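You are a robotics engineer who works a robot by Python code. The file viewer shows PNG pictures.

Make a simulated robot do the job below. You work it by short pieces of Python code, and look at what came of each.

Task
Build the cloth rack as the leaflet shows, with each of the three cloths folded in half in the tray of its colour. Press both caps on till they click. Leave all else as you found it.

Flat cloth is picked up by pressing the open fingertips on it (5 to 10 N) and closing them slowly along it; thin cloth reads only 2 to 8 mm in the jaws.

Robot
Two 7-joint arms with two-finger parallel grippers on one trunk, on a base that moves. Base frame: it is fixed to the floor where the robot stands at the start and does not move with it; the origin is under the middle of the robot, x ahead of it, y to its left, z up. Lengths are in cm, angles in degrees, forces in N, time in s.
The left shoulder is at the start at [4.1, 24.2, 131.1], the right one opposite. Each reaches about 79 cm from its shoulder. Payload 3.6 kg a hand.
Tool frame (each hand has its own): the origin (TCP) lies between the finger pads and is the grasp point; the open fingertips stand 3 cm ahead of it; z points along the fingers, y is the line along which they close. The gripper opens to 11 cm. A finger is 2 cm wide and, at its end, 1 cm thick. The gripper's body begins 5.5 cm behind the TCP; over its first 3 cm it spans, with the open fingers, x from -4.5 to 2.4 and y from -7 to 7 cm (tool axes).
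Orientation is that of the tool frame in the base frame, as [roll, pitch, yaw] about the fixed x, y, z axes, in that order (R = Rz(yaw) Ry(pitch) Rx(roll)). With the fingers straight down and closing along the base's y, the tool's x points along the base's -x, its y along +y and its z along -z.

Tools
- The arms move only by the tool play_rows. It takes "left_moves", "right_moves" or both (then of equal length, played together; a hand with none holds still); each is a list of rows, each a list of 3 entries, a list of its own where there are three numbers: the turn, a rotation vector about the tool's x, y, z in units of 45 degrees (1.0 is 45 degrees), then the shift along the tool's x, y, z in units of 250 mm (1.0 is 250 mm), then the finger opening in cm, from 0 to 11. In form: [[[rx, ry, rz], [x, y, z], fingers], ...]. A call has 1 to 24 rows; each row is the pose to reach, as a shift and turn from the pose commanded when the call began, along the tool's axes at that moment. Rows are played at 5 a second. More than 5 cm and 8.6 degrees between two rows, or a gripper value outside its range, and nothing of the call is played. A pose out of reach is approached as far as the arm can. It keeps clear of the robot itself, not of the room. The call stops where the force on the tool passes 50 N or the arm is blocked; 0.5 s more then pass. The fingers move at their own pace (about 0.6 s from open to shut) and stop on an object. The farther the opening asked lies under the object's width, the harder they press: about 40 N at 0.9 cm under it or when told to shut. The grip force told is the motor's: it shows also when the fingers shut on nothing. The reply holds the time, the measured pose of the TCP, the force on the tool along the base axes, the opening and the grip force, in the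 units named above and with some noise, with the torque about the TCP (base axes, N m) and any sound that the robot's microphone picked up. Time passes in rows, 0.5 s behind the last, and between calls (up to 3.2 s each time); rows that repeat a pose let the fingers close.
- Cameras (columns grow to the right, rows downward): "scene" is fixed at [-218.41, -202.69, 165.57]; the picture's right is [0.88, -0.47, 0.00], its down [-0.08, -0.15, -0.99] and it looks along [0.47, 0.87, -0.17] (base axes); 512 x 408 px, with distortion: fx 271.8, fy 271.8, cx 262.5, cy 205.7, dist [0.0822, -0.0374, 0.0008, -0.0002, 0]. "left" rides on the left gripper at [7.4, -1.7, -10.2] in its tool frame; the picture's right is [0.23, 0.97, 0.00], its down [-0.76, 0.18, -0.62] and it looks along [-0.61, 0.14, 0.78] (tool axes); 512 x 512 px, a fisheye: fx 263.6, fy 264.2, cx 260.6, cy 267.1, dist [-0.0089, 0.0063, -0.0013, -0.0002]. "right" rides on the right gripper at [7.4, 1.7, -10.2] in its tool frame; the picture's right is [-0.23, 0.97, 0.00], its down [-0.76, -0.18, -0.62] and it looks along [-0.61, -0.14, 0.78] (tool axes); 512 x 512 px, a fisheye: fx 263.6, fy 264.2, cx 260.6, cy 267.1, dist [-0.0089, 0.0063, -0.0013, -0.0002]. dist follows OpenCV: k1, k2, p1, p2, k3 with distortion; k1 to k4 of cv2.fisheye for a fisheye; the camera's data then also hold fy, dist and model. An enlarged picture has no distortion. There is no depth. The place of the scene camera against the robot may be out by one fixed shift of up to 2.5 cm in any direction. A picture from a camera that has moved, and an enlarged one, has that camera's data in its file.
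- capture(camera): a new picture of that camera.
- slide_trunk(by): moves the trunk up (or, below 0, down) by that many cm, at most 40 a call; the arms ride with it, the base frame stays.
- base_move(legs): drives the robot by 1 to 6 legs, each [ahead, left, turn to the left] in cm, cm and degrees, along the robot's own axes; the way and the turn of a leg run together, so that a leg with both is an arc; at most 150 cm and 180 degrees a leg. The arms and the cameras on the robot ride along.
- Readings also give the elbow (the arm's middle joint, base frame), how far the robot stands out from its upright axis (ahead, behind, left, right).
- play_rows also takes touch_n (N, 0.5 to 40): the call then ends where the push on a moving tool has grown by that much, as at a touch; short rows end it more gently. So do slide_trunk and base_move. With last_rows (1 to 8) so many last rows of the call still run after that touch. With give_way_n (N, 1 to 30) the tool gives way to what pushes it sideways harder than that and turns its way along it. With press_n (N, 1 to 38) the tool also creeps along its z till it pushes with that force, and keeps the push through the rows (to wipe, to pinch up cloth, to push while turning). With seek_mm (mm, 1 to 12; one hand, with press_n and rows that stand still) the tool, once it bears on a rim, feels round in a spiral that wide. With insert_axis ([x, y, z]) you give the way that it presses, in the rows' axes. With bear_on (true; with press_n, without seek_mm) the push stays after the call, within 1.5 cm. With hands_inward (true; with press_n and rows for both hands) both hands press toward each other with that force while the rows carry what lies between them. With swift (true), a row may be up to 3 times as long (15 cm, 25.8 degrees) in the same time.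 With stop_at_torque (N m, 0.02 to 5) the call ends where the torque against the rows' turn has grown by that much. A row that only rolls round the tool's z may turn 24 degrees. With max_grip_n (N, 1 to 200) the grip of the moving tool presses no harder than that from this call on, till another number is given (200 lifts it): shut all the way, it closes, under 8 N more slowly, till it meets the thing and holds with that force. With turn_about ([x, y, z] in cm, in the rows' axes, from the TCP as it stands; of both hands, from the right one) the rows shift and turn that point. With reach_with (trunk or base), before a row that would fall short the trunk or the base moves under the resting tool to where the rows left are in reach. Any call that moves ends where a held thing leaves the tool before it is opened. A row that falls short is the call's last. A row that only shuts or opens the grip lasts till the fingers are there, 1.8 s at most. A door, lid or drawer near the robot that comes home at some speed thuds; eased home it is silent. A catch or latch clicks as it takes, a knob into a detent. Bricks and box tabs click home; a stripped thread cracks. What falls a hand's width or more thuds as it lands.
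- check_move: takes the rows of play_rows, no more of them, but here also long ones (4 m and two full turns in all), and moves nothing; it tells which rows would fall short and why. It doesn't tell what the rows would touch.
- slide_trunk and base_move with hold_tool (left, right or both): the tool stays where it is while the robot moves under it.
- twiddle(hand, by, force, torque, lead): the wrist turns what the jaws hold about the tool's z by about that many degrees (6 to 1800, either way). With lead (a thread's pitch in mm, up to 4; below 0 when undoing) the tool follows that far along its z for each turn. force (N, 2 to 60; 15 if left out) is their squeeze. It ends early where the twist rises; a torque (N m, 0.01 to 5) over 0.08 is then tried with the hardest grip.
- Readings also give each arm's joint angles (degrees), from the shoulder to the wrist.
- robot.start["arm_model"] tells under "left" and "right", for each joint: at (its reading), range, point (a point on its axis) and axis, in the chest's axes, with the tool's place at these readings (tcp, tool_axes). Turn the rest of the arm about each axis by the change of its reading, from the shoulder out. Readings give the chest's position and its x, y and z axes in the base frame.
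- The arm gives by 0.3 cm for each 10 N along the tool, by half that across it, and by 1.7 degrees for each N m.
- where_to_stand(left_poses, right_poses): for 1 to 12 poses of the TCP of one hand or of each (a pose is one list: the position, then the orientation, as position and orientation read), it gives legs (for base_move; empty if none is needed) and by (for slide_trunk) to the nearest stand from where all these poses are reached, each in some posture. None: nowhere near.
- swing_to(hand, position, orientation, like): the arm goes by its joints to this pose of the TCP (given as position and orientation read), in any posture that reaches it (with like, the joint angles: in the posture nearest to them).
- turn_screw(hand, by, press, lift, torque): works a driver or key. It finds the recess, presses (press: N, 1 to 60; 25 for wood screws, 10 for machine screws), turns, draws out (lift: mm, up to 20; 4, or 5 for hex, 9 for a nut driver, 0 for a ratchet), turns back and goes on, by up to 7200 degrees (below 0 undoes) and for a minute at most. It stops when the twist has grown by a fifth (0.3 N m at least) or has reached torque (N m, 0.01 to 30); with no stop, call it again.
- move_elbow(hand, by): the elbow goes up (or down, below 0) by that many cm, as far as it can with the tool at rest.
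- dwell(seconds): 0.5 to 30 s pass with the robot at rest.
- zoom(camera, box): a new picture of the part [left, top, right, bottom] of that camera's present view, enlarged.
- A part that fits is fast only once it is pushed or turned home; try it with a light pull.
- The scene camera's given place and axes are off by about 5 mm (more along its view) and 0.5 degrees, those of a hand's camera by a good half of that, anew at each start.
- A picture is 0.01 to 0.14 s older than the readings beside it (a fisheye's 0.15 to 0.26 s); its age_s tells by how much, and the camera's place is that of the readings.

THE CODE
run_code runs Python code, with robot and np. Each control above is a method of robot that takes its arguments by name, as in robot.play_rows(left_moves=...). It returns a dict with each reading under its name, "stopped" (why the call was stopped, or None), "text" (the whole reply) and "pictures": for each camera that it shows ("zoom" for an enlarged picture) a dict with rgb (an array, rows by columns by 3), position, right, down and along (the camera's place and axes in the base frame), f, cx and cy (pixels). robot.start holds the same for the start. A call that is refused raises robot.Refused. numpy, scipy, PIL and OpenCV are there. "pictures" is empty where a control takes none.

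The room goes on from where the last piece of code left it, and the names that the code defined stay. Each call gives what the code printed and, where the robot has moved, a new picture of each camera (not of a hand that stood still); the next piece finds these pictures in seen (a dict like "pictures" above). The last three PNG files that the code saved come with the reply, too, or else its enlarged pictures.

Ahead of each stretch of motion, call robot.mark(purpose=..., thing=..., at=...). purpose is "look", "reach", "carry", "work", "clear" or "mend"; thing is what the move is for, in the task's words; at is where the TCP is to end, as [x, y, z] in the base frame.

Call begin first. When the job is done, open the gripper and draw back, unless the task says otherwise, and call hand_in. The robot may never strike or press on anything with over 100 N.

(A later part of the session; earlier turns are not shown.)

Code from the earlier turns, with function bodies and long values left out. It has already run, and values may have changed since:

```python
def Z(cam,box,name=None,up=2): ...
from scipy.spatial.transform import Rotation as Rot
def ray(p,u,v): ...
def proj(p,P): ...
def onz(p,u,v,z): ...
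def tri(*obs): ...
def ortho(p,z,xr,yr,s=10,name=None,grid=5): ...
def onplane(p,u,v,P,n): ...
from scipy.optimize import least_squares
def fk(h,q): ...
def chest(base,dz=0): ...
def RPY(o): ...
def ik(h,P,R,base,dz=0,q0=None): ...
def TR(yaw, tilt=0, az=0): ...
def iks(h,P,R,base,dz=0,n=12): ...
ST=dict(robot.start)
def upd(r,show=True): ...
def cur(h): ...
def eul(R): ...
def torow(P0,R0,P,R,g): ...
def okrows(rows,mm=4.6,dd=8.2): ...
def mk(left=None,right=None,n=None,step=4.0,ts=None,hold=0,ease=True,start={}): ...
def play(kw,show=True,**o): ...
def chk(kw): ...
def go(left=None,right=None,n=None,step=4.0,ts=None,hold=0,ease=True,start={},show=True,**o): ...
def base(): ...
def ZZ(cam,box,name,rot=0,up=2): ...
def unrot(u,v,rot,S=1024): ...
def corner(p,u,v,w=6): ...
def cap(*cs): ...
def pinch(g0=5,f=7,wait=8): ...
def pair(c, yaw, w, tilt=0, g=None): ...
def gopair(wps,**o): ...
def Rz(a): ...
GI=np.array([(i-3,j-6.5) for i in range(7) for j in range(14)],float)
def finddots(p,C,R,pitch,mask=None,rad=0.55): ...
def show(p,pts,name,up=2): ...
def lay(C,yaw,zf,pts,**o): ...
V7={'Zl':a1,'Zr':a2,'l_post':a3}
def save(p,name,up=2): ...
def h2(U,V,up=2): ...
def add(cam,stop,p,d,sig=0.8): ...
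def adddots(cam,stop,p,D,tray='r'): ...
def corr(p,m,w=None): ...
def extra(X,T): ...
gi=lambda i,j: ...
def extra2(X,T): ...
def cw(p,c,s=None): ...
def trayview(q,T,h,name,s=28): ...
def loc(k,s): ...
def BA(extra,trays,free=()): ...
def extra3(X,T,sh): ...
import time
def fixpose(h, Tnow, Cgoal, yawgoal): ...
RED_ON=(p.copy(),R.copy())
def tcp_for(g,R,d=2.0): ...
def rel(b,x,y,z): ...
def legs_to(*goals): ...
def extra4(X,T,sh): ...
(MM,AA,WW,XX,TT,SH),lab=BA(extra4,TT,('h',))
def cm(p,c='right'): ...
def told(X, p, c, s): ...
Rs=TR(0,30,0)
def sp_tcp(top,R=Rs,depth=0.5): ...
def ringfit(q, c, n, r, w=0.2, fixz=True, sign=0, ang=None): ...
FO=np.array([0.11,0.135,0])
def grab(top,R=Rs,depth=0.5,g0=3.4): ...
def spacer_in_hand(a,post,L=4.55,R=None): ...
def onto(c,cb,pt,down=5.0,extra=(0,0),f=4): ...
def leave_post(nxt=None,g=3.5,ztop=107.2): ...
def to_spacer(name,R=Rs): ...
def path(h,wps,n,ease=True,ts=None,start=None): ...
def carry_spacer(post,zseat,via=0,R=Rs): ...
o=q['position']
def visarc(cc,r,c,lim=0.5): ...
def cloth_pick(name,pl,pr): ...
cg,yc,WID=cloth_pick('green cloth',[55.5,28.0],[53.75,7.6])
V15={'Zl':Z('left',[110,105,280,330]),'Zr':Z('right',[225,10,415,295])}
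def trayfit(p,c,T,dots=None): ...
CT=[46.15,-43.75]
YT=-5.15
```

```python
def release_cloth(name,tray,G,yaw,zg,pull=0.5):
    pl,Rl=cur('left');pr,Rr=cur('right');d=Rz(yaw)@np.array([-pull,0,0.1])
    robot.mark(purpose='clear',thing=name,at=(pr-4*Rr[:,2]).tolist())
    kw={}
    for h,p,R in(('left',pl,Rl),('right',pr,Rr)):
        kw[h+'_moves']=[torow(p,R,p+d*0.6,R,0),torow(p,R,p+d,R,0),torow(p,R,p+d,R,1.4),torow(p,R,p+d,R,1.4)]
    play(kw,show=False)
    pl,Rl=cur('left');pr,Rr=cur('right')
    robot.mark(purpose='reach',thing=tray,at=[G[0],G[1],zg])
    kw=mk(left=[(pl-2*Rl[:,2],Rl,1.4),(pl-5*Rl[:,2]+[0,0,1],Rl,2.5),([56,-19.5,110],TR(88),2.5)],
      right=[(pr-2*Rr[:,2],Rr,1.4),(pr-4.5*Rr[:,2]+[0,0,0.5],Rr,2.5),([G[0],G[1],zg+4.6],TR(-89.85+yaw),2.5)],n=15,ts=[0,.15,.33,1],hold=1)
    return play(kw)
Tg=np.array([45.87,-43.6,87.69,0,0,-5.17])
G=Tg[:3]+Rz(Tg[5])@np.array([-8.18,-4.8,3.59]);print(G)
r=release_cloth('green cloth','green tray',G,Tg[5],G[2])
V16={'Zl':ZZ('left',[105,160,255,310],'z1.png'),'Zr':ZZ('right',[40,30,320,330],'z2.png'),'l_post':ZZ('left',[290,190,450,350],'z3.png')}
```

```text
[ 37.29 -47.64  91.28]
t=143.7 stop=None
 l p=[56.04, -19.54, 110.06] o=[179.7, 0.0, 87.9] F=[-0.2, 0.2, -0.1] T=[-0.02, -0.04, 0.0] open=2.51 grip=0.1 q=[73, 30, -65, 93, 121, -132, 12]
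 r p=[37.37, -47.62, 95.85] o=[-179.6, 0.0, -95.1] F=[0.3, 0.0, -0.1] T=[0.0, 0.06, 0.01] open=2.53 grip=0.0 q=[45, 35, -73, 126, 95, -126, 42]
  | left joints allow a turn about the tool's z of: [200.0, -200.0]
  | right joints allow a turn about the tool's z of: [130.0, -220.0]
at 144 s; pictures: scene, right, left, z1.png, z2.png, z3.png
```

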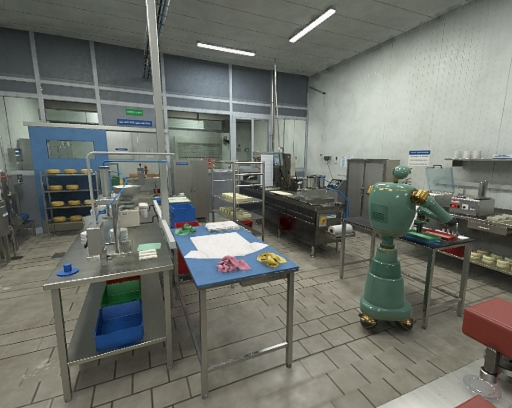

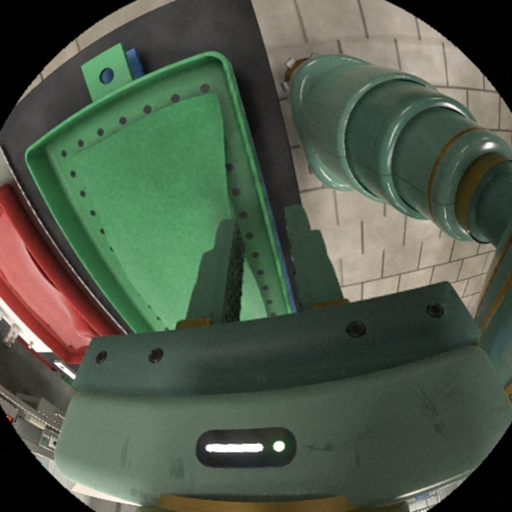

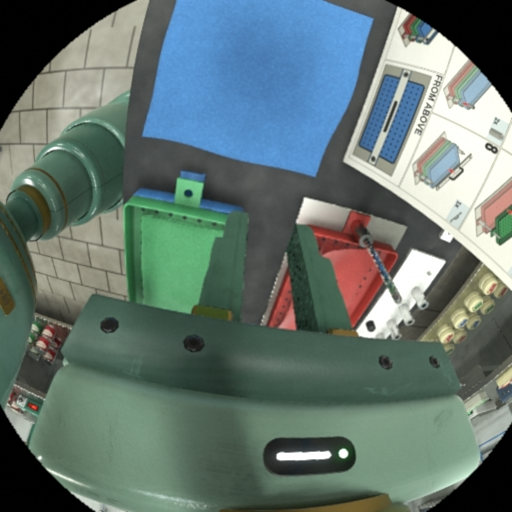

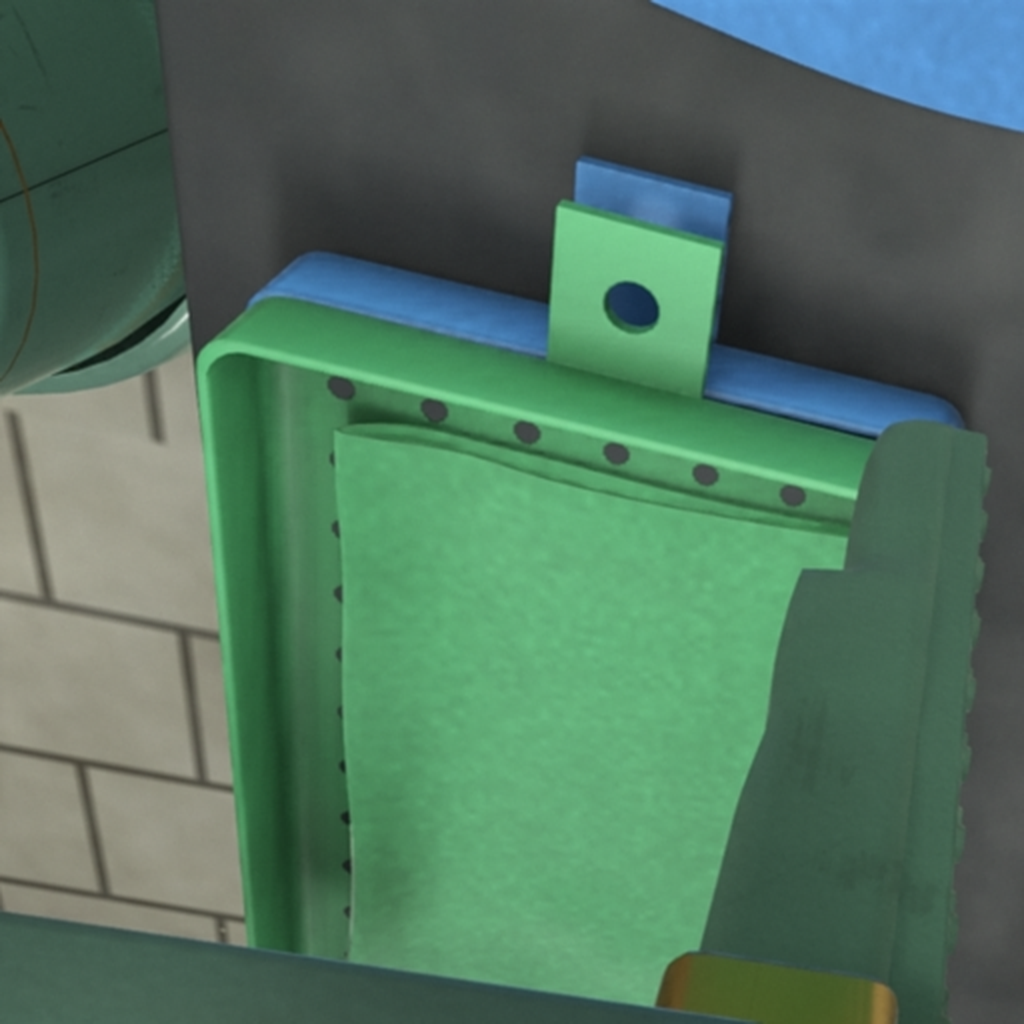

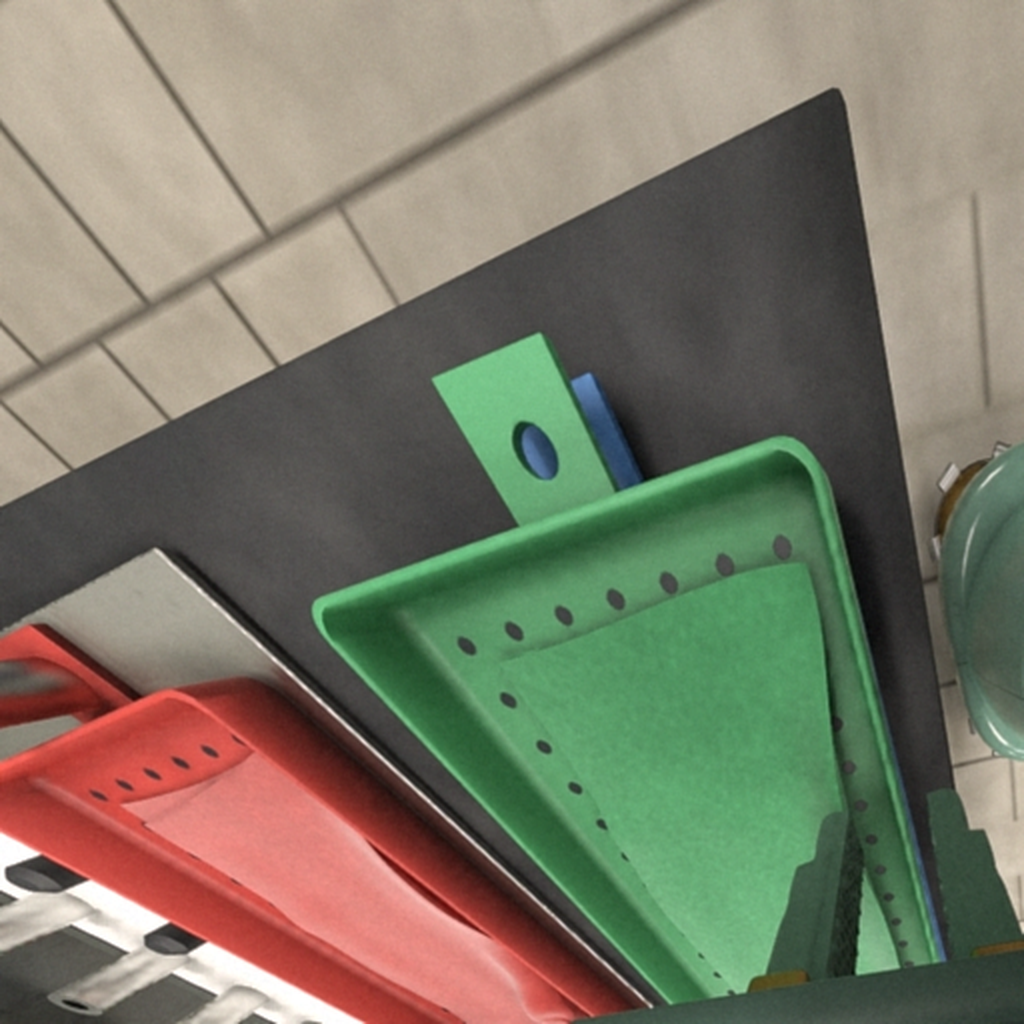

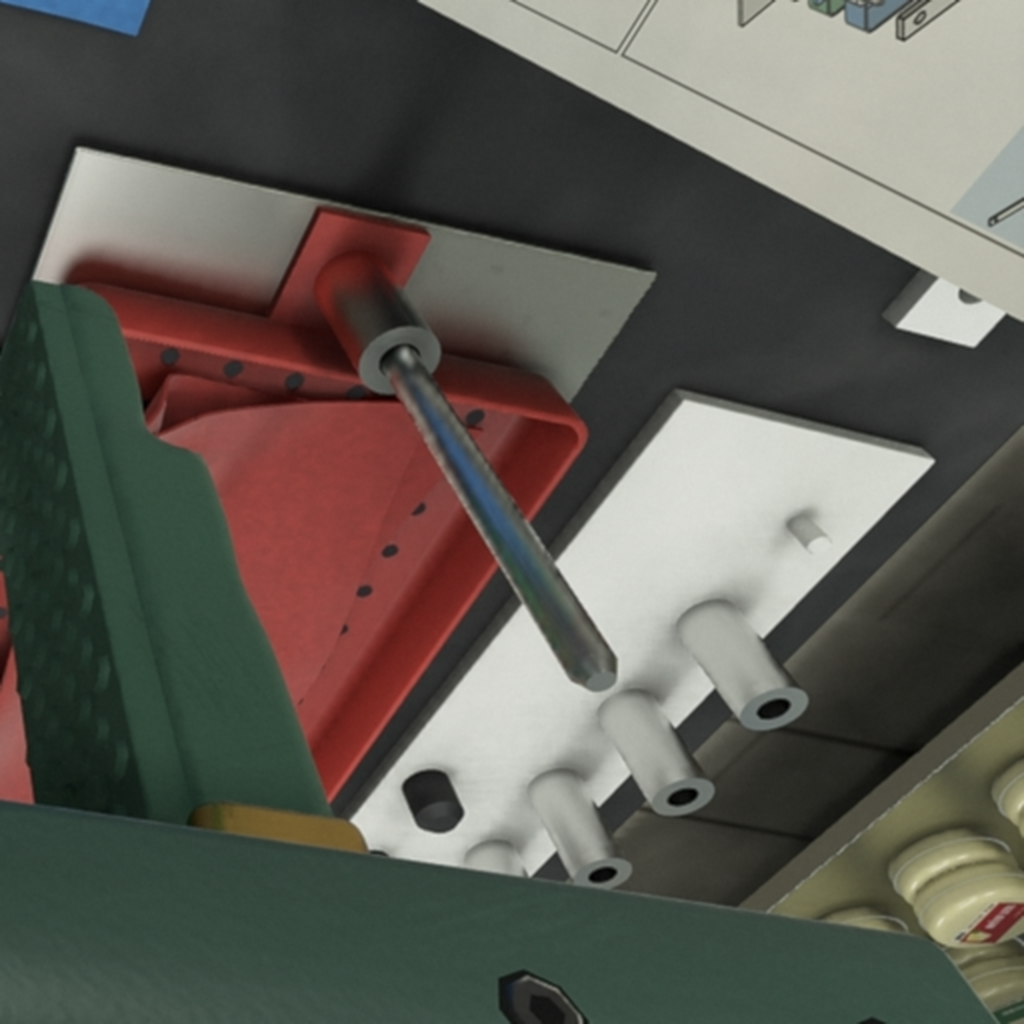

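```python
def traypose(p,c,pts,T0,tilt=0.1):
    # pose of a tray from picked points, in the frame the arm reckons in
    q=cm(p,c);ks=list(pts);uv=np.array([h2(*pts[k]) for k in ks]);L=np.array([loc(k,SH) for k in ks])
    s=least_squares(lambda x:np.r_[(proj(q,x[:3]+L@RPY(x[3:]).T)-uv).ravel(),(x[3:5]-T0[3:5])/tilt*0.5],T0)
    return s.x,np.abs(s.fun[:-2]).max().round(2)
pts={'hR':(535,450),'lR2':(432,378),'lR1':(539,333),0:(782,547),14:(724,565),28:(669,582),42:(616,599),56:(564,615),70:(514,631),84:(466,646),85:(508,700),86:(544,746),6:(871,839),7:(881,870),8:(889,897)}
Tt,e=traypose(V16['Zr'],'right',pts,Tg,2);print(Tt,e)
p,R=cur('right');print('wall in tool',R.T@(Tt[:3]+RPY(Tt[3:])@np.array([-8.38,-4.6,2.5])-p))
pts7={'hR':(554,453),'lR2':(457,384),'lR1':(561,341),0:(791,546),14:(735,563),28:(680,580),42:(629,596),56:(578,612),70:(529,627),84:(483,641),85:(522,694),86:(556,741),6:(874,834),7:(884,863),8:(892,890)}
T7,e=traypose(V7['Zr'],'right',pts7,TT['r'],2);print(T7,e,'red: TCP in tray frame at the grip',RPY(T7[3:]).T@(np.array([37.44,-47.97,94.3])-T7[:3]))
```

```text
[ 46.15 -43.91  87.61  -0.77  -0.43  -5.16] 0.69
wall in tool [0.08 0.03 5.75]
[ 46.09 -43.88  90.63  -0.48  -0.53  -2.75] 0.55 red: TCP in tray frame at the grip [-8.41 -4.53  3.71]
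at 144 s; pictures: none, as the robot has not moved
```

```python
def tray_grip_carry(name,Tt,zfinal):
    Pg=Tt[:3]+RPY(Tt[3:])@np.array([-8.41,-4.55,3.71]);Rg=RPY([-179.9,-0.1,-89.8+Tt[5]])
    robot.mark(purpose='reach',thing=name,at=Pg.tolist())
    kw=mk(right=[(Pg+[0,0,2.5],Rg,1.9),(Pg,Rg,1.6)],n=6)
    l=kw['right_moves'][-1];kw['right_moves']+=[[l[0],l[1],0.8],[l[0],l[1],0.0],[l[0],l[1],0.0]]
    r=play(kw)
    if not(0.15<r['right_opening']<0.33): print('odd grip');return
    pg,Rg=cur('right');Pt=RED_ON[0]+[0,0,3.0];Rt=RPY([-178.85,0.4,-92.1])
    robot.mark(purpose='carry',thing=name,at=[Pt[0],Pt[1],zfinal])
    kw=mk(right=[(pg+[0.1,0,3.5],Rg),([42.5,-48.3,102.5],None),([54,-49.3,107.6],Rt),(Pt,Rt)],n=20,hold=1);chk(kw)
    return play(kw)
r=tray_grip_carry('green tray',Tt,94.2)
V17={'lugL':ZZ('left',[360,270,430,340],'z1.png'),'r_tray':ZZ('right',[20,30,260,270],'z2.png'),'r_blue':ZZ('right',[325,15,485,290],'z3.png')}
```

```text
t=146.0 stop=None
 l p=[56.03, -19.55, 110.05] o=[179.7, 0.0, 87.9] F=[-0.2, -0.2, 0.1] T=[0.02, -0.03, -0.01] open=2.51 grip=0.1 q=[73, 30, -65, 93, 121, -132, 12]
 r p=[37.26, -47.65, 91.35] o=[179.9, 0.0, -95.1] F=[0.4, -0.3, 0.1] T=[-0.03, -0.09, -0.04] open=0.24 grip=40.5 q=[37, 34, -71, 121, 84, -120, 33]
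  | right joints allow a turn about the tool's z of: [140.0, -200.0]
check: every row is in reach
t=150.7 stop=None
 l p=[56.07, -19.55, 110.03] o=[179.7, 0.0, 87.9] F=[0.0, 0.0, 0.0] T=[0.0, -0.01, 0.0] open=2.51 grip=0.0 q=[73, 30, -65, 93, 121, -132, 12]
 r p=[63.59, -49.63, 107.17] o=[-178.9, 0.3, -92.1] F=[0.1, 0.1, -2.7] T=[-0.13, 0.25, 0.01] open=0.24 grip=40.5 q=[68, 18, -53, 72, 106, -134, 4]
  | right joints allow a turn about the tool's z of: [180.0, -180.0]
at 151 s; pictures: scene, right, z1.png, z2.png, z3.png
```

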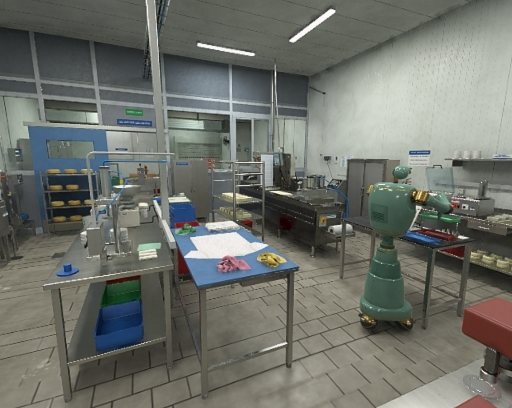

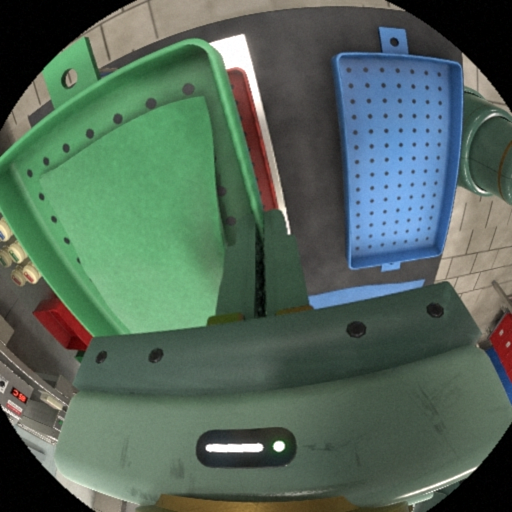

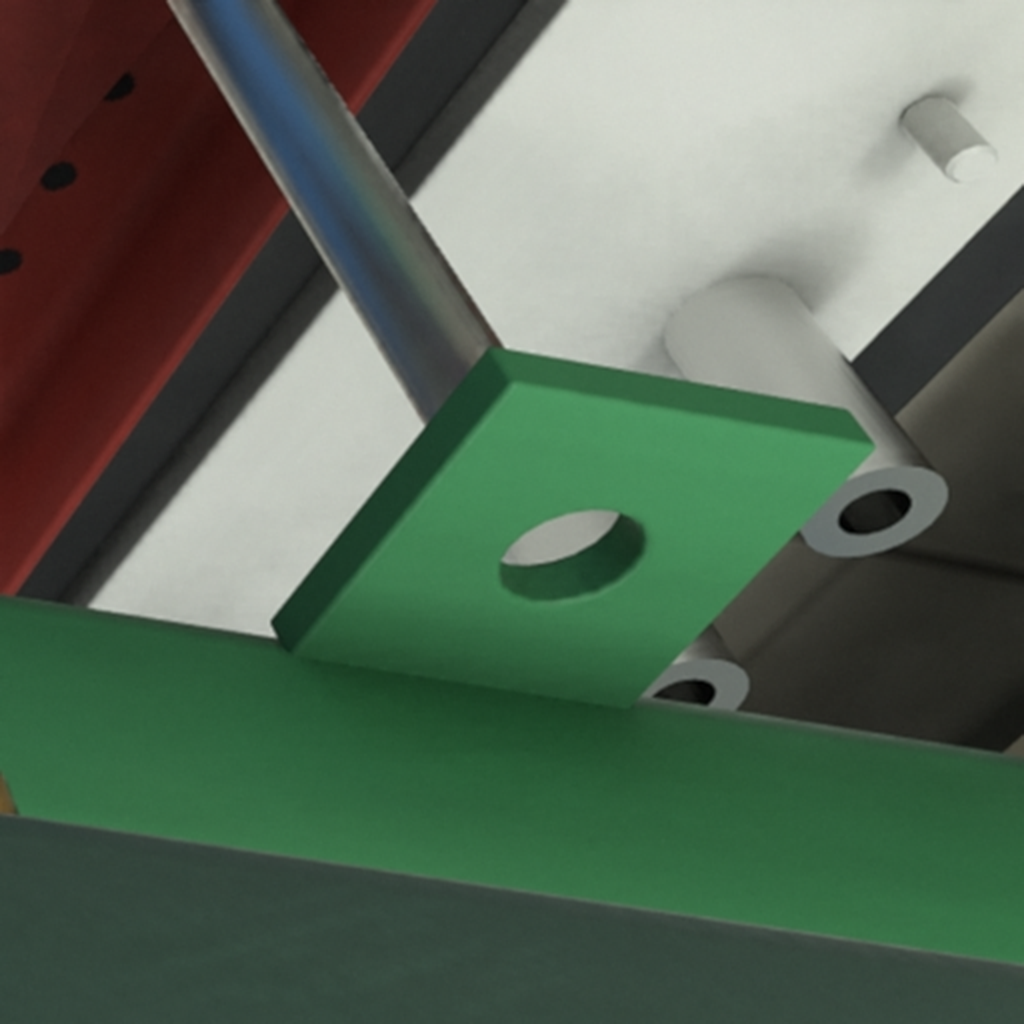

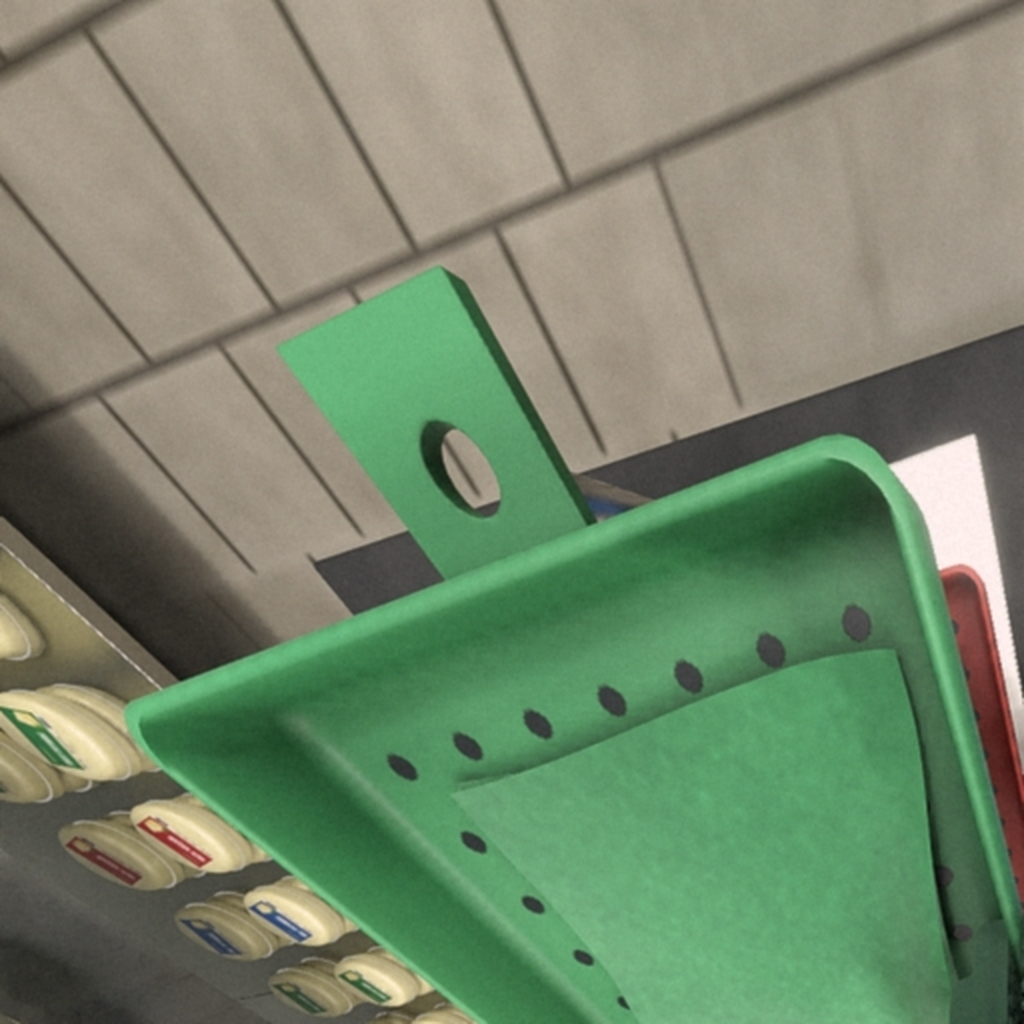

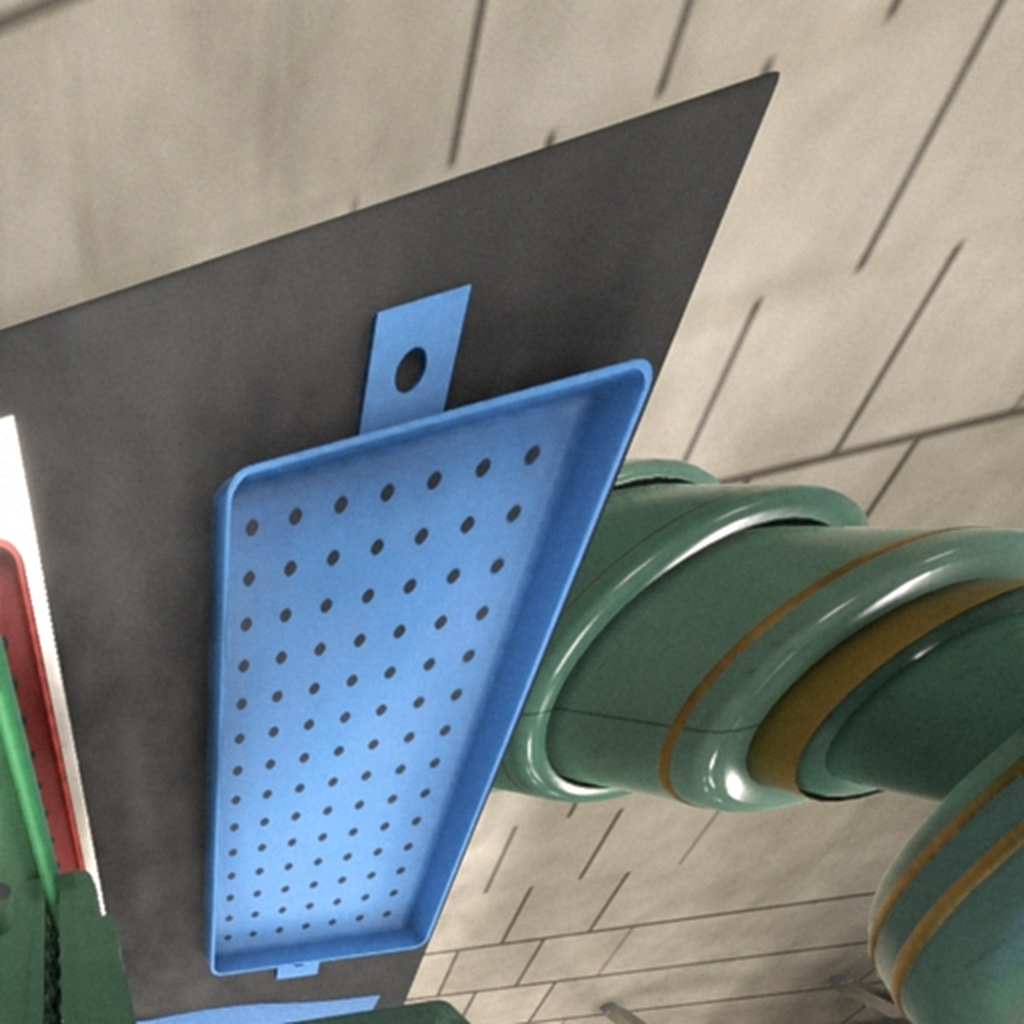

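```python
for k,c in(('Zl','left'),('Zr','right')):
    D=trayfit(V15[k],c,TT['g'])[3];adddots(c,15,V15[k],D,'g')
add('left',15,V15['l_rack'],dict(pL=(698,605),cNL=(154,263),cFL=(617,355),wNL=(629,469),wFL=(826,514),s2=(699,715),s3=(618,791),s4=(546,857),s5=(485,914),barR=(887,354)))
add('right',15,V15['r_rack'],dict(pR=(158,565),cNR=(654,458),wFR=(272,664),wNR=(388,624),s5=(361,794),s4=(425,851),s3=(478,898),s2=(523,938)))
add('left',16,V16['l_post'],dict(pL=(599,681),cNL=(78,149),cFL=(655,272),wNL=(684,399),wFL=(934,462),s2=(773,709),s3=(683,797),s4=(602,874)))
add('left',16,V16['Zl'],{('g','hL'):(631,307),('g','lL1'):(556,208),('g','lL2'):(722,249),('g',13):(341,388),('g',27):(434,410),('g',41):(527,432),('g',55):(616,453),('g',69):(705,474),('g',83):(792,495)})
add('left',16,V17['lugL'],{('h2','hL'):(573,555),('h2','lL1'):(513,382),('h2','lL2'):(874,446),'s2':(874,511)},1.0)
add('right',17,V17['r_tray'],{'cNR':(975,435),'tFR':(314,562),('h2','hR'):(461,468),('h2','lR2'):(278,348),('h2','lR1'):(440,266),**{('h2',i*14):uv for i,uv in enumerate([(857,623),(771,650),(689,677),(612,701),(538,724),(468,746),(402,767)])},('h2',85):(473,842),('h2',86):(533,905),('h2',4):(963,933)})
add('right',17,V17['r_blue'],{'tNR':(778,72),'cNR':(13,416),('b','hR'):(410,369),('b','lR2'):(378,311),('b','lR1'):(471,284)})
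q=cw(V17['r_blue'],'right');a=onz(q,*h2(388,492),84.65);b=onz(q,*h2(308,927),84.65)
yb=np.degrees(np.arctan2(-(b-a)[0],(b-a)[1]));Cb=(a+b)/2
D=finddots(q,Cb,Rz(yb),SH[:2]);print(len(D));adddots('right',17,V17['r_blue'],D,'b')
t0=time.time()
(MM,AA,WW,XX,TT,SH),lab=BA(extra4,{**TT,'b':[*Cb,0,0,yb],'h2':[72.2,-45.1,103.4,0,0,-2.3]},('h','h2'))
print(time.time()-t0,MM,AA,WW,TT,SH,sep='\n')
print([l for l in lab if np.abs(l[3]).max()>2]);print(XX['pL'],XX['pR'])
for s in 'LR': print(s,TT['h2'][:3]+RPY(TT['h2'][3:])@loc('h'+s,SH)-XX['p'+s])
```

```text
98
11.110130786895752
{'left': array([-0.19,  0.01,  0.16,  0.25, -0.33,  0.22]), 'right': array([-0.15, -0.09,  0.12,  0.13,  0.12,  0.2 ])}
{'left': array([ 0.08, -0.14, -0.07,  0.26,  0.12, -0.26]), 'right': array([-0.07,  0.15, -0.06,  0.41,  0.39,  0.15])}
{('left', 5): array([-0.01, -0.02,  0.01,  0.03, -0.04, -0.01]), ('left', 6): array([ 0.02,  0.05, -0.08,  0.13, -0.09, -0.02]), ('left', 7): array([-0.02,  0.03, -0.02, -0.05,  0.12,  0.04]), ('left', 15): array([-0.02, -0.01,  0.03,  0.05, -0.03, -0.04]), ('left', 16): array([ 0.04, -0.06,  0.05, -0.07,  0.09, -0.05]), ('right', 5): array([-0.03, -0.03, -0.01, -0.12,  0.04,  0.01]), ('right', 6): array([-0.01,  0.02,  0.14,  0.16,  0.12, -0.08]), ('right', 7): array([-0.03, -0.05,  0.09,  0.03,  0.09,  0.  ]), ('right', 9): array([ 0.06,  0.06, -0.06, -0.03,  0.03,  0.03]), ('right', 11): array([ 0.05,  0.03, -0.17,  0.06, -0.05,  0.06]), ('right', 15): array([-0.08, -0.  ,  0.03, -0.02, -0.01,  0.05]), ('right', 17): array([ 0.04, -0.02, -0.04,  0.06, -0.1 , -0.02])}
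{'b': array([ 45.81, -43.61,  84.71,  -0.  ,  -0.01,  -4.18]), 'g': array([ 45.79, -43.61,  87.7 ,  -0.01,  -0.02,  -5.16]), 'h': array([ 72.33, -45.18, 103.04,  -0.48,   1.  ,  -2.56]), 'h2': array([ 72.06, -45.16, 103.48,  -0.05,  -0.34,  -2.22]), 'r': array([ 45.81, -43.6 ,  90.7 ,  -0.01,  -0.03,  -2.67])}
[ 2.15  2.01 16.86  1.79 18.72  0.02]
[('right', 6, ('r', 'lR1'), array([-2.1,  0.6])), ('left', 7, ('r', 'lL2'), array([-1.1,  2.1])), ('left', 16, 'cFL', array([0.4, 2.3]))]
[ 72.77 -28.38 102.14] [ 71.43 -62.06 102.13]
L [-0.07  0.07  1.36]
R [-0.02  0.04  1.39]
at 151 s; pictures: none, as the robot has not moved
```

```python
CR=(XX['pL']+XX['pR'])/2;d=XX['pL']-XX['pR'];YR=np.degrees(np.arctan2(-d[0],d[1]))
Pf,Rf=fixpose('right',TT['h2'],[CR[0],CR[1],TT['h2'][2]],YR);print(Pf-cur('right')[0]);GREEN_ON=(Pf.copy(),Rf.copy())
r=go(right=[(Pf-[0,0,0.5],Rf),(Pf+[0.03,0.06,-13.9],Rf)],n=24,ts=[0,1/24,1],ease=False,touch_n=5)
```

```text
[ 0.06 -0.05  0.04]
t=156.8 stop=stopped in row 24 (right hand): the force on the tool changed by as much as was asked; the commanded pose now lies on the row's line, as far along as the tool got
 l p=[56.03, -19.55, 110.05] o=[179.7, 0.0, 87.9] F=[0.1, 0.1, -0.1] T=[-0.01, 0.0, 0.0] open=2.51 grip=0.1 q=[73, 30, -65, 93, 121, -132, 12]
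 r p=[63.65, -49.63, 94.12] o=[-179.0, 0.3, -92.3] F=[0.4, -1.2, -1.9] T=[-0.14, 0.19, -0.11] open=0.24 grip=40.4 q=[57, 13, -53, 60, 82, -111, -16]
  | right joints allow a turn about the tool's z of: [190.0, -150.0]
  | stopped in row 24 (right hand): the force on the tool changed by as much as was asked; the commanded pose now lies on the row's line, as far along as the tool got
at 157 s; pictures: scene, right
```

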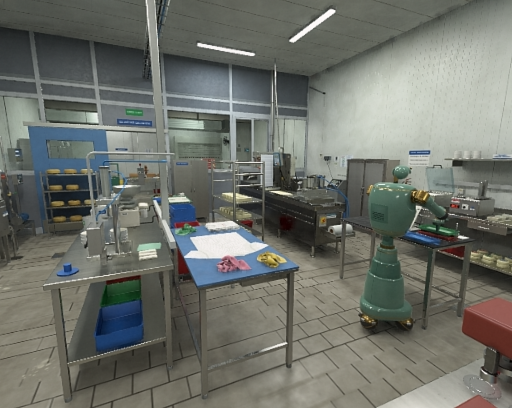

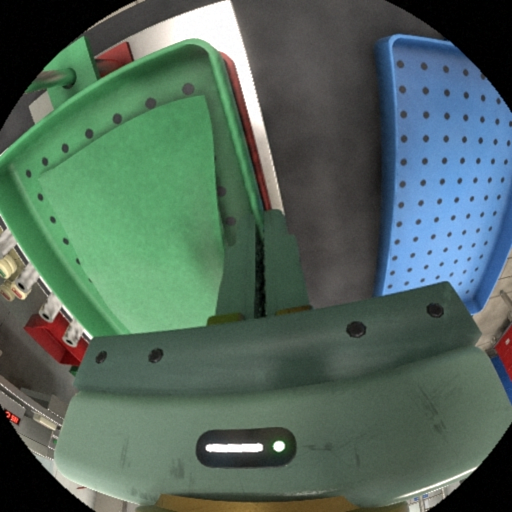

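```python
def leave_tray(name):
    p,R=cur('right');b=base()
    robot.mark(purpose='clear',thing=name,at=[p[0],p[1],p[2]+4])
    play(dict(right_moves=[[[0,0,0],[0,0,0],1.6]]),show=False)
    robot.mark(purpose='reach',thing='spacer',at=[90.3,-54.9,91.0])
    z1=max(101.5,p[2]+6)
    go(right=[(p+[0,0,3],R,1.6),([63,-52,z1],R,3.4),(rel(b,53,-38,110),TR(b[2]-18,30,b[2]-18),3.5)],left=[(cur('left')[0],),(cur('left')[0],),(rel(b,42,15,111),TR(90+b[2]),5)],ts=[0,.1,.26,1])
    r=upd(robot.base_move(legs=legs_to([21,-26.5,18])));print(base())
leave_tray('green tray')
```

```text
t=161.2 stop=None
 l p=[48.95, -20.77, 111.02] o=[179.9, 0.1, 91.3] F=[0.0, 0.1, -0.1] T=[-0.01, -0.01, -0.01] open=4.82 grip=0.2 q=[76, 36, -71, 111, 126, -129, 27]
 r p=[61.26, -73.49, 109.99] o=[-179.6, -29.9, -16.8] F=[0.0, 0.1, -0.3] T=[-0.02, 0.0, -0.01] open=3.43 grip=0.1 q=[46, 54, -34, 105, 80, -108, -97]
  | left joints allow a turn about the tool's z of: [220.0, -190.0]
  | right joints allow a turn about the tool's z of: [350.0, -70.0]
t=163.7 stop=None
 l p=[56.18, 1.05, 111.05] o=[179.9, 0.1, 108.1] F=[0.3, -0.1, -0.1] T=[0.01, 0.04, 0.0] open=4.82 grip=0.1 q=[76, 36, -71, 111, 126, -129, 27]
 r p=[83.22, -45.88, 110.02] o=[-180.0, -29.9, 0.2] F=[0.1, 0.0, -0.2] T=[-0.01, 0.02, 0.0] open=3.43 grip=0.0 q=[46, 54, -34, 105, 80, -109, -97]
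[ 21.07 -25.93  18.7 ]
at 164 s; pictures: scene, right, left
```

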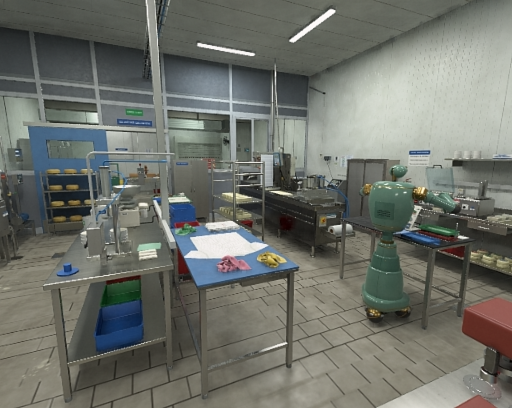

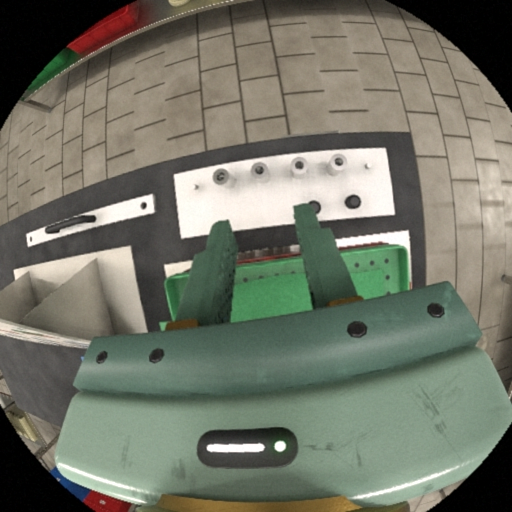

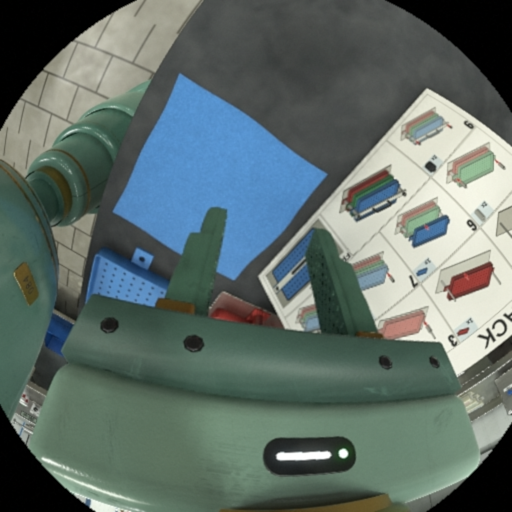

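```python
def segd(a,b,c,d):
    s=np.linspace(0,1,40);A=a+np.outer(s,b-a);B=c+np.outer(s,d-c);return np.linalg.norm(A[:,None]-B[None],axis=2).min()
def clear_fore(P,R,q0):
    q,e,el=ik('right',P,R,base(),ST['chest position'][2]-131.19,q0);w=P-19*R[:,2]
    return q,e,el,[round(segd(el,w,XX[k],XX[k]-[0,0,17]),1) for k in('pL','pR')]
print(ST['right_elbow'])
for q0 in (ST['right_joint angles'],[59,60,-54,105,81,-100,-93]):
  for nm in('s5','s2'):
    print(nm,clear_fore(sp_tcp(XX[nm]),Rs,q0))
  for nm in('pR','pL'):
    print(nm,clear_fore(sp_tcp([*XX[nm][:2],95]),Rs,q0))
```

```text
[54.69, -66.11, 118.31]
s5 (array([  39.,   47.,  -39.,   63.,   60.,  -61., -135.]), 0.0, array([ 54., -63., 114.]), [np.float64(28.0), np.float64(8.7)])
s2 (array([  49.,   31.,  -49.,   58.,   51.,  -69., -119.]), 0.0, array([ 57., -54., 113.]), [np.float64(15.4), np.float64(16.8)])
pR (array([ 25.,  94., -63., 116.,  46., -44., -93.]), 0.0, array([ 44., -77., 131.]), [np.float64(37.2), np.float64(14.9)])
pL (array([  35.,   30.,  -52.,  108.,   53., -115.,  -72.]), 0.0, array([ 53., -55., 108.]), [np.float64(14.9), np.float64(20.6)])
s5 (array([  47.,   51.,  -58.,   63.,   65.,  -55., -131.]), 0.0, array([ 55., -64., 117.]), [np.float64(28.0), np.float64(9.4)])
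s2 (array([  56.,   34.,  -64.,   58.,   57.,  -64., -114.]), 0.0, array([ 59., -55., 115.]), [np.float64(15.4), np.float64(16.6)])
pR (array([ 41.,  93., -77., 116.,  47., -44., -94.]), 0.0, array([ 44., -77., 131.]), [np.float64(37.2), np.float64(14.9)])
pL (array([  47.,   36.,  -67.,  108.,   59., -109.,  -64.]), 0.0, array([ 56., -57., 112.]), [np.float64(14.9), np.float64(19.0)])
at 164 s; pictures: none, as the robot has not moved
```

```python
def to_spacer(name,R=Rs,mid=True):
    top=XX[name]+[0.12,-0.17,0.19];top[2]=89.83;Pg=sp_tcp(top,R)-R@FO;p,_=cur('right')
    robot.mark(purpose='reach',thing='spacer',at=Pg.tolist())
    w=[([p[0]+0.45*(Pg[0]-p[0]),p[1]+0.45*(Pg[1]-p[1]),108.5],R,3.5)] if mid else []
    kw=mk(right=w+[(Pg+[-1.6,0,11],R,3.5),(Pg+[-0.4,0,3.2],R,3.5)],step=3.6,hold=1);chk(kw)
    play(kw,show=False)
    a=Z('right',[205,150,325,270]);q=cm(a)
    c,r1,e=ringfit(q,top,[0,0,1],0.56,0.3,sign=1);c,r1,e=ringfit(q,c,[0,0,1],0.56,0.1,sign=1)
    t=np.radians(np.arange(0,360,30));ci=np.stack([np.cos(t),np.sin(t),0*t],1);show(a,list(proj(q,c+r1*ci)),'z0.png')
    print(top,c,r1,e);assert abs(r1-0.56)<0.02 and e<0.01 and np.linalg.norm(c-top)<0.4
    return c
def carry_over(post,zseat,via=0,R=Rs):
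    pg,Rg=cur('right');Rt=Rot.from_euler('xy',[0.35,0.7],degrees=True).as_matrix()@R
    # bottom of the bore in the tool, as gripped
    bt=R.T@(np.array([0,0,0.5-4.55])+2.0*R[:,2])+FO
    Ph=post+[0,0,0.7]-Rt@bt
    robot.mark(purpose='carry',thing='spacer',at=(Ph-[0,0,post[2]+0.7-zseat]).tolist())
    kw=mk(right=[(pg+[0,0,2],R),(pg+[0,0,5],R),(pg+[-1.5,0.1*(Ph[1]-pg[1]),13],R),([Ph[0]+6,Ph[1]+via,Ph[2]+0.8],Rt),(Ph+[1.5,0,0.5],Rt),(Ph,Rt)],step=3.0,hold=2);chk(kw)
    play(kw)
    return bore()
def bore():
    a=Z('right',[235,208,295,268]);q=cm(a);p,R=cur('right');o=q['position']
    c=p+R@(FO+[0.25,0,1.52]);c,r1,e=ringfit(q,c,[0,0,1],0.56,0.2);c,r1,e=ringfit(q,c,[0,0,1],0.56,0.08);c=o+(c-o)*0.562/r1
    print('top',c,r1,e);save(a,'z1.png');return a,c
PRt=np.array([71.69,-62.2,102.3]);PLt=np.array([73.05,-28.5,102.3])
top=to_spacer('s5',mid=False)
r=grab(top)
a,c=carry_over(PRt,90.6)
```

```text
check: every row is in reach
[ 91.35 -54.91  89.83] [ 91.44 -54.89  89.83] 0.5575274356972169 0.0021126043243696047
t=167.9 stop=None
 l p=[56.22, 1.1, 111.03] o=[179.9, 0.1, 108.1] F=[0.5, 0.0, -0.2] T=[0.0, 0.06, 0.0] open=4.82 grip=0.1 q=[76, 36, -71, 111, 126, -129, 27]
 r p=[90.34, -54.72, 91.02] o=[-179.8, -30.3, -0.2] F=[0.0, 0.3, -0.5] T=[-0.03, 0.0, -0.01] open=2.11 grip=35.6 q=[37, 46, -34, 65, 58, -63, -136]
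  | right joints allow a turn about the tool's z of: [360.0, -40.0]
check: every row is in reach
t=171.6 stop=None
 l p=[56.21, 1.09, 111.04] o=[179.9, 0.1, 108.1] F=[0.3, 0.0, -0.3] T=[0.01, 0.03, 0.0] open=4.82 grip=0.1 q=[76, 36, -71, 111, 126, -129, 27]
 r p=[70.63, -62.0, 108.81] o=[-179.7, -29.2, -0.3] F=[0.1, 0.2, -1.4] T=[-0.03, 0.01, -0.01] open=2.11 grip=34.7 q=[18, 113, -43, 126, 73, -43, -104]
  | right joints allow a turn about the tool's z of: [280.0, -170.0]
top [ 71.68 -62.13 107.76] 0.5663548058641367 0.0019367638043716329
at 172 s; pictures: scene, right, z0.png, z1.png
```

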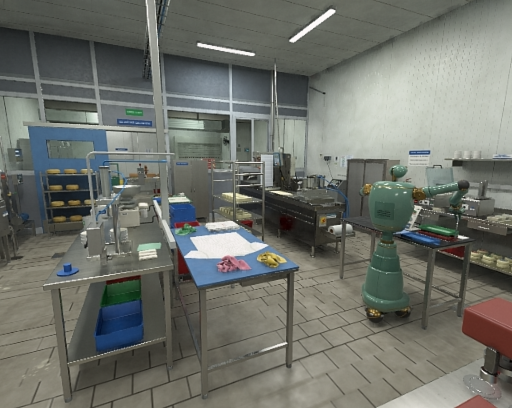

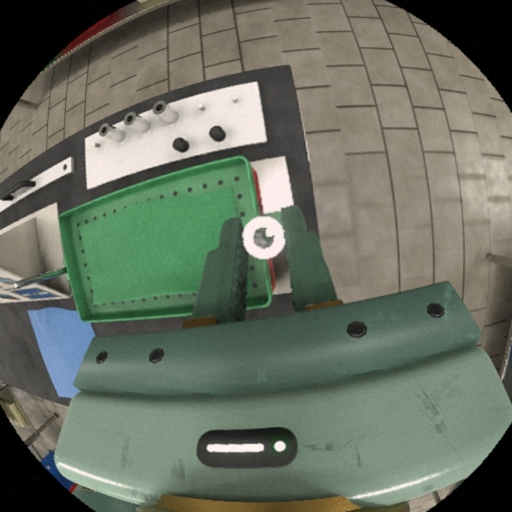

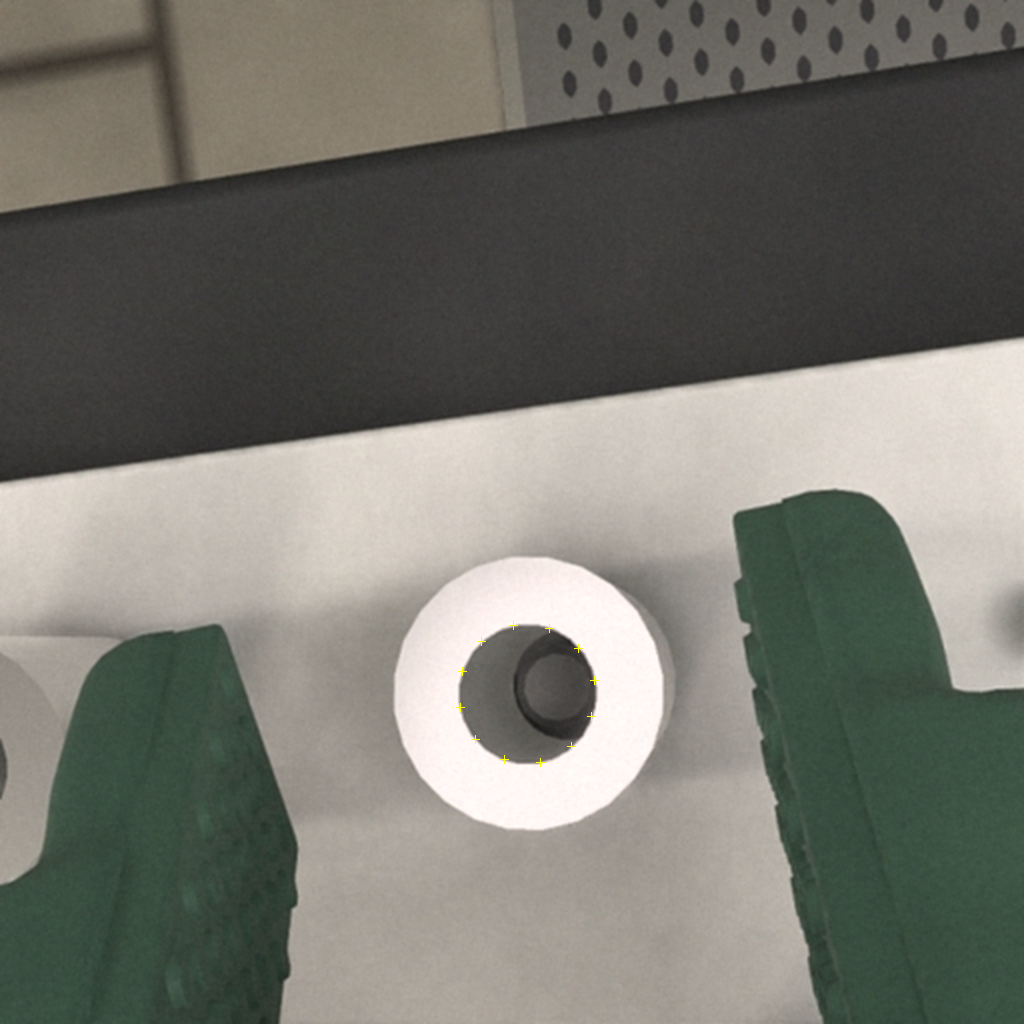

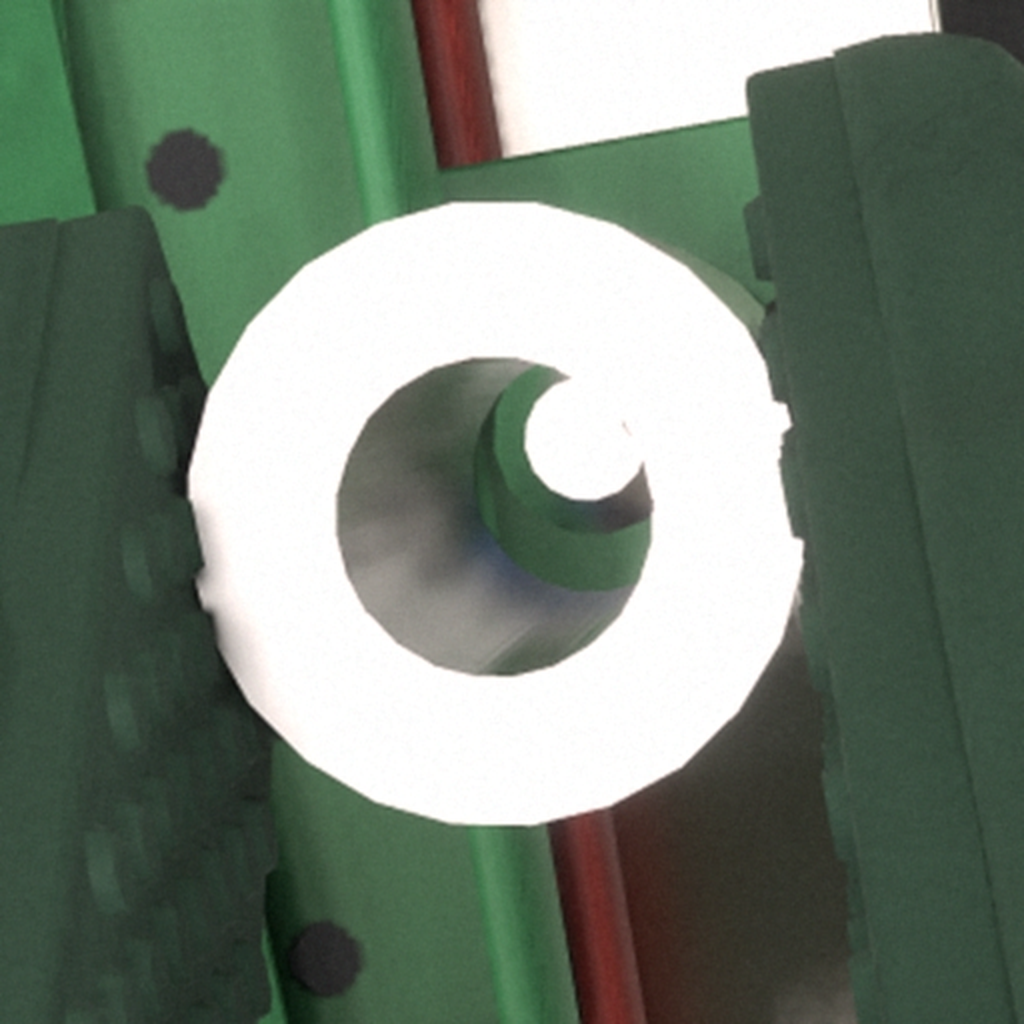

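```python
def bore_down(a,c,uvb,uvt,zend,drift=(-0.05,0)):
    global o
    q=cm(a);o=q['position'];p,R=cur('right');zb_=c[2]-4.55
    cb=onz(q,*h2(*uvb),zb_);cb2,rb,eb=ringfit(q,cb,[0,0,1],0.565,0.05,ang=visarc(cb,.56,c))
    pt=onz(q,*h2(*uvt),102.28);pt2,rp,ep=ringfit(q,pt,[0,0,1],0.3,0.04,ang=visarc(pt,.3,c))
    with np.printoptions(precision=3): print('top',c,'bottom',cb,cb2,rb,'tip',pt,pt2,rp)
    d=pt-cb;d[2]=0;print('shift',d);assert np.linalg.norm(d)<0.4
    n=int(np.clip((p[2]-zend)/0.55,8,22))
    return go(right=[(p+d-[0,0,0.2],R),([p[0]+d[0]+drift[0],p[1]+d[1]+drift[1],zend],R)],n=n+2,ts=[0,2/(n+2),1],ease=False,touch_n=5)
r=bore_down(a,c,(592,473),(585,440),95.6)
```

```text
top [ 71.677 -62.129 107.763] bottom [ 71.611 -62.119 103.213] [ 71.623 -62.125 103.213] 0.5679120833163159 tip [ 71.747 -62.039 102.28 ] [ 71.758 -62.046 102.28 ] 0.3054595391362786
shift [0.14 0.08 0.  ]
t=178.4 stop=stopped in row 24 (right hand): the force on the tool changed by as much as was asked; the commanded pose now lies on the row's line, as far along as the tool got
 l p=[56.2, 1.08, 111.04] o=[179.9, 0.1, 108.1] F=[0.1, 0.1, 0.0] T=[0.0, 0.01, 0.0] open=4.82 grip=0.2 q=[76, 36, -71, 111, 126, -129, 27]
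 r p=[70.8, -61.9, 96.48] o=[179.9, -29.5, -0.1] F=[0.5, -1.1, -1.0] T=[-0.07, 0.0, -0.01] open=2.11 grip=34.8 q=[13, 94, -50, 116, 48, -44, -94]
  | right joints allow a turn about the tool's z of: [260.0, -80.0]
  | stopped in row 24 (right hand): the force on the tool changed by as much as was asked; the commanded pose now lies on the row's line, as far along as the tool got
at 178 s; pictures: scene, right
```

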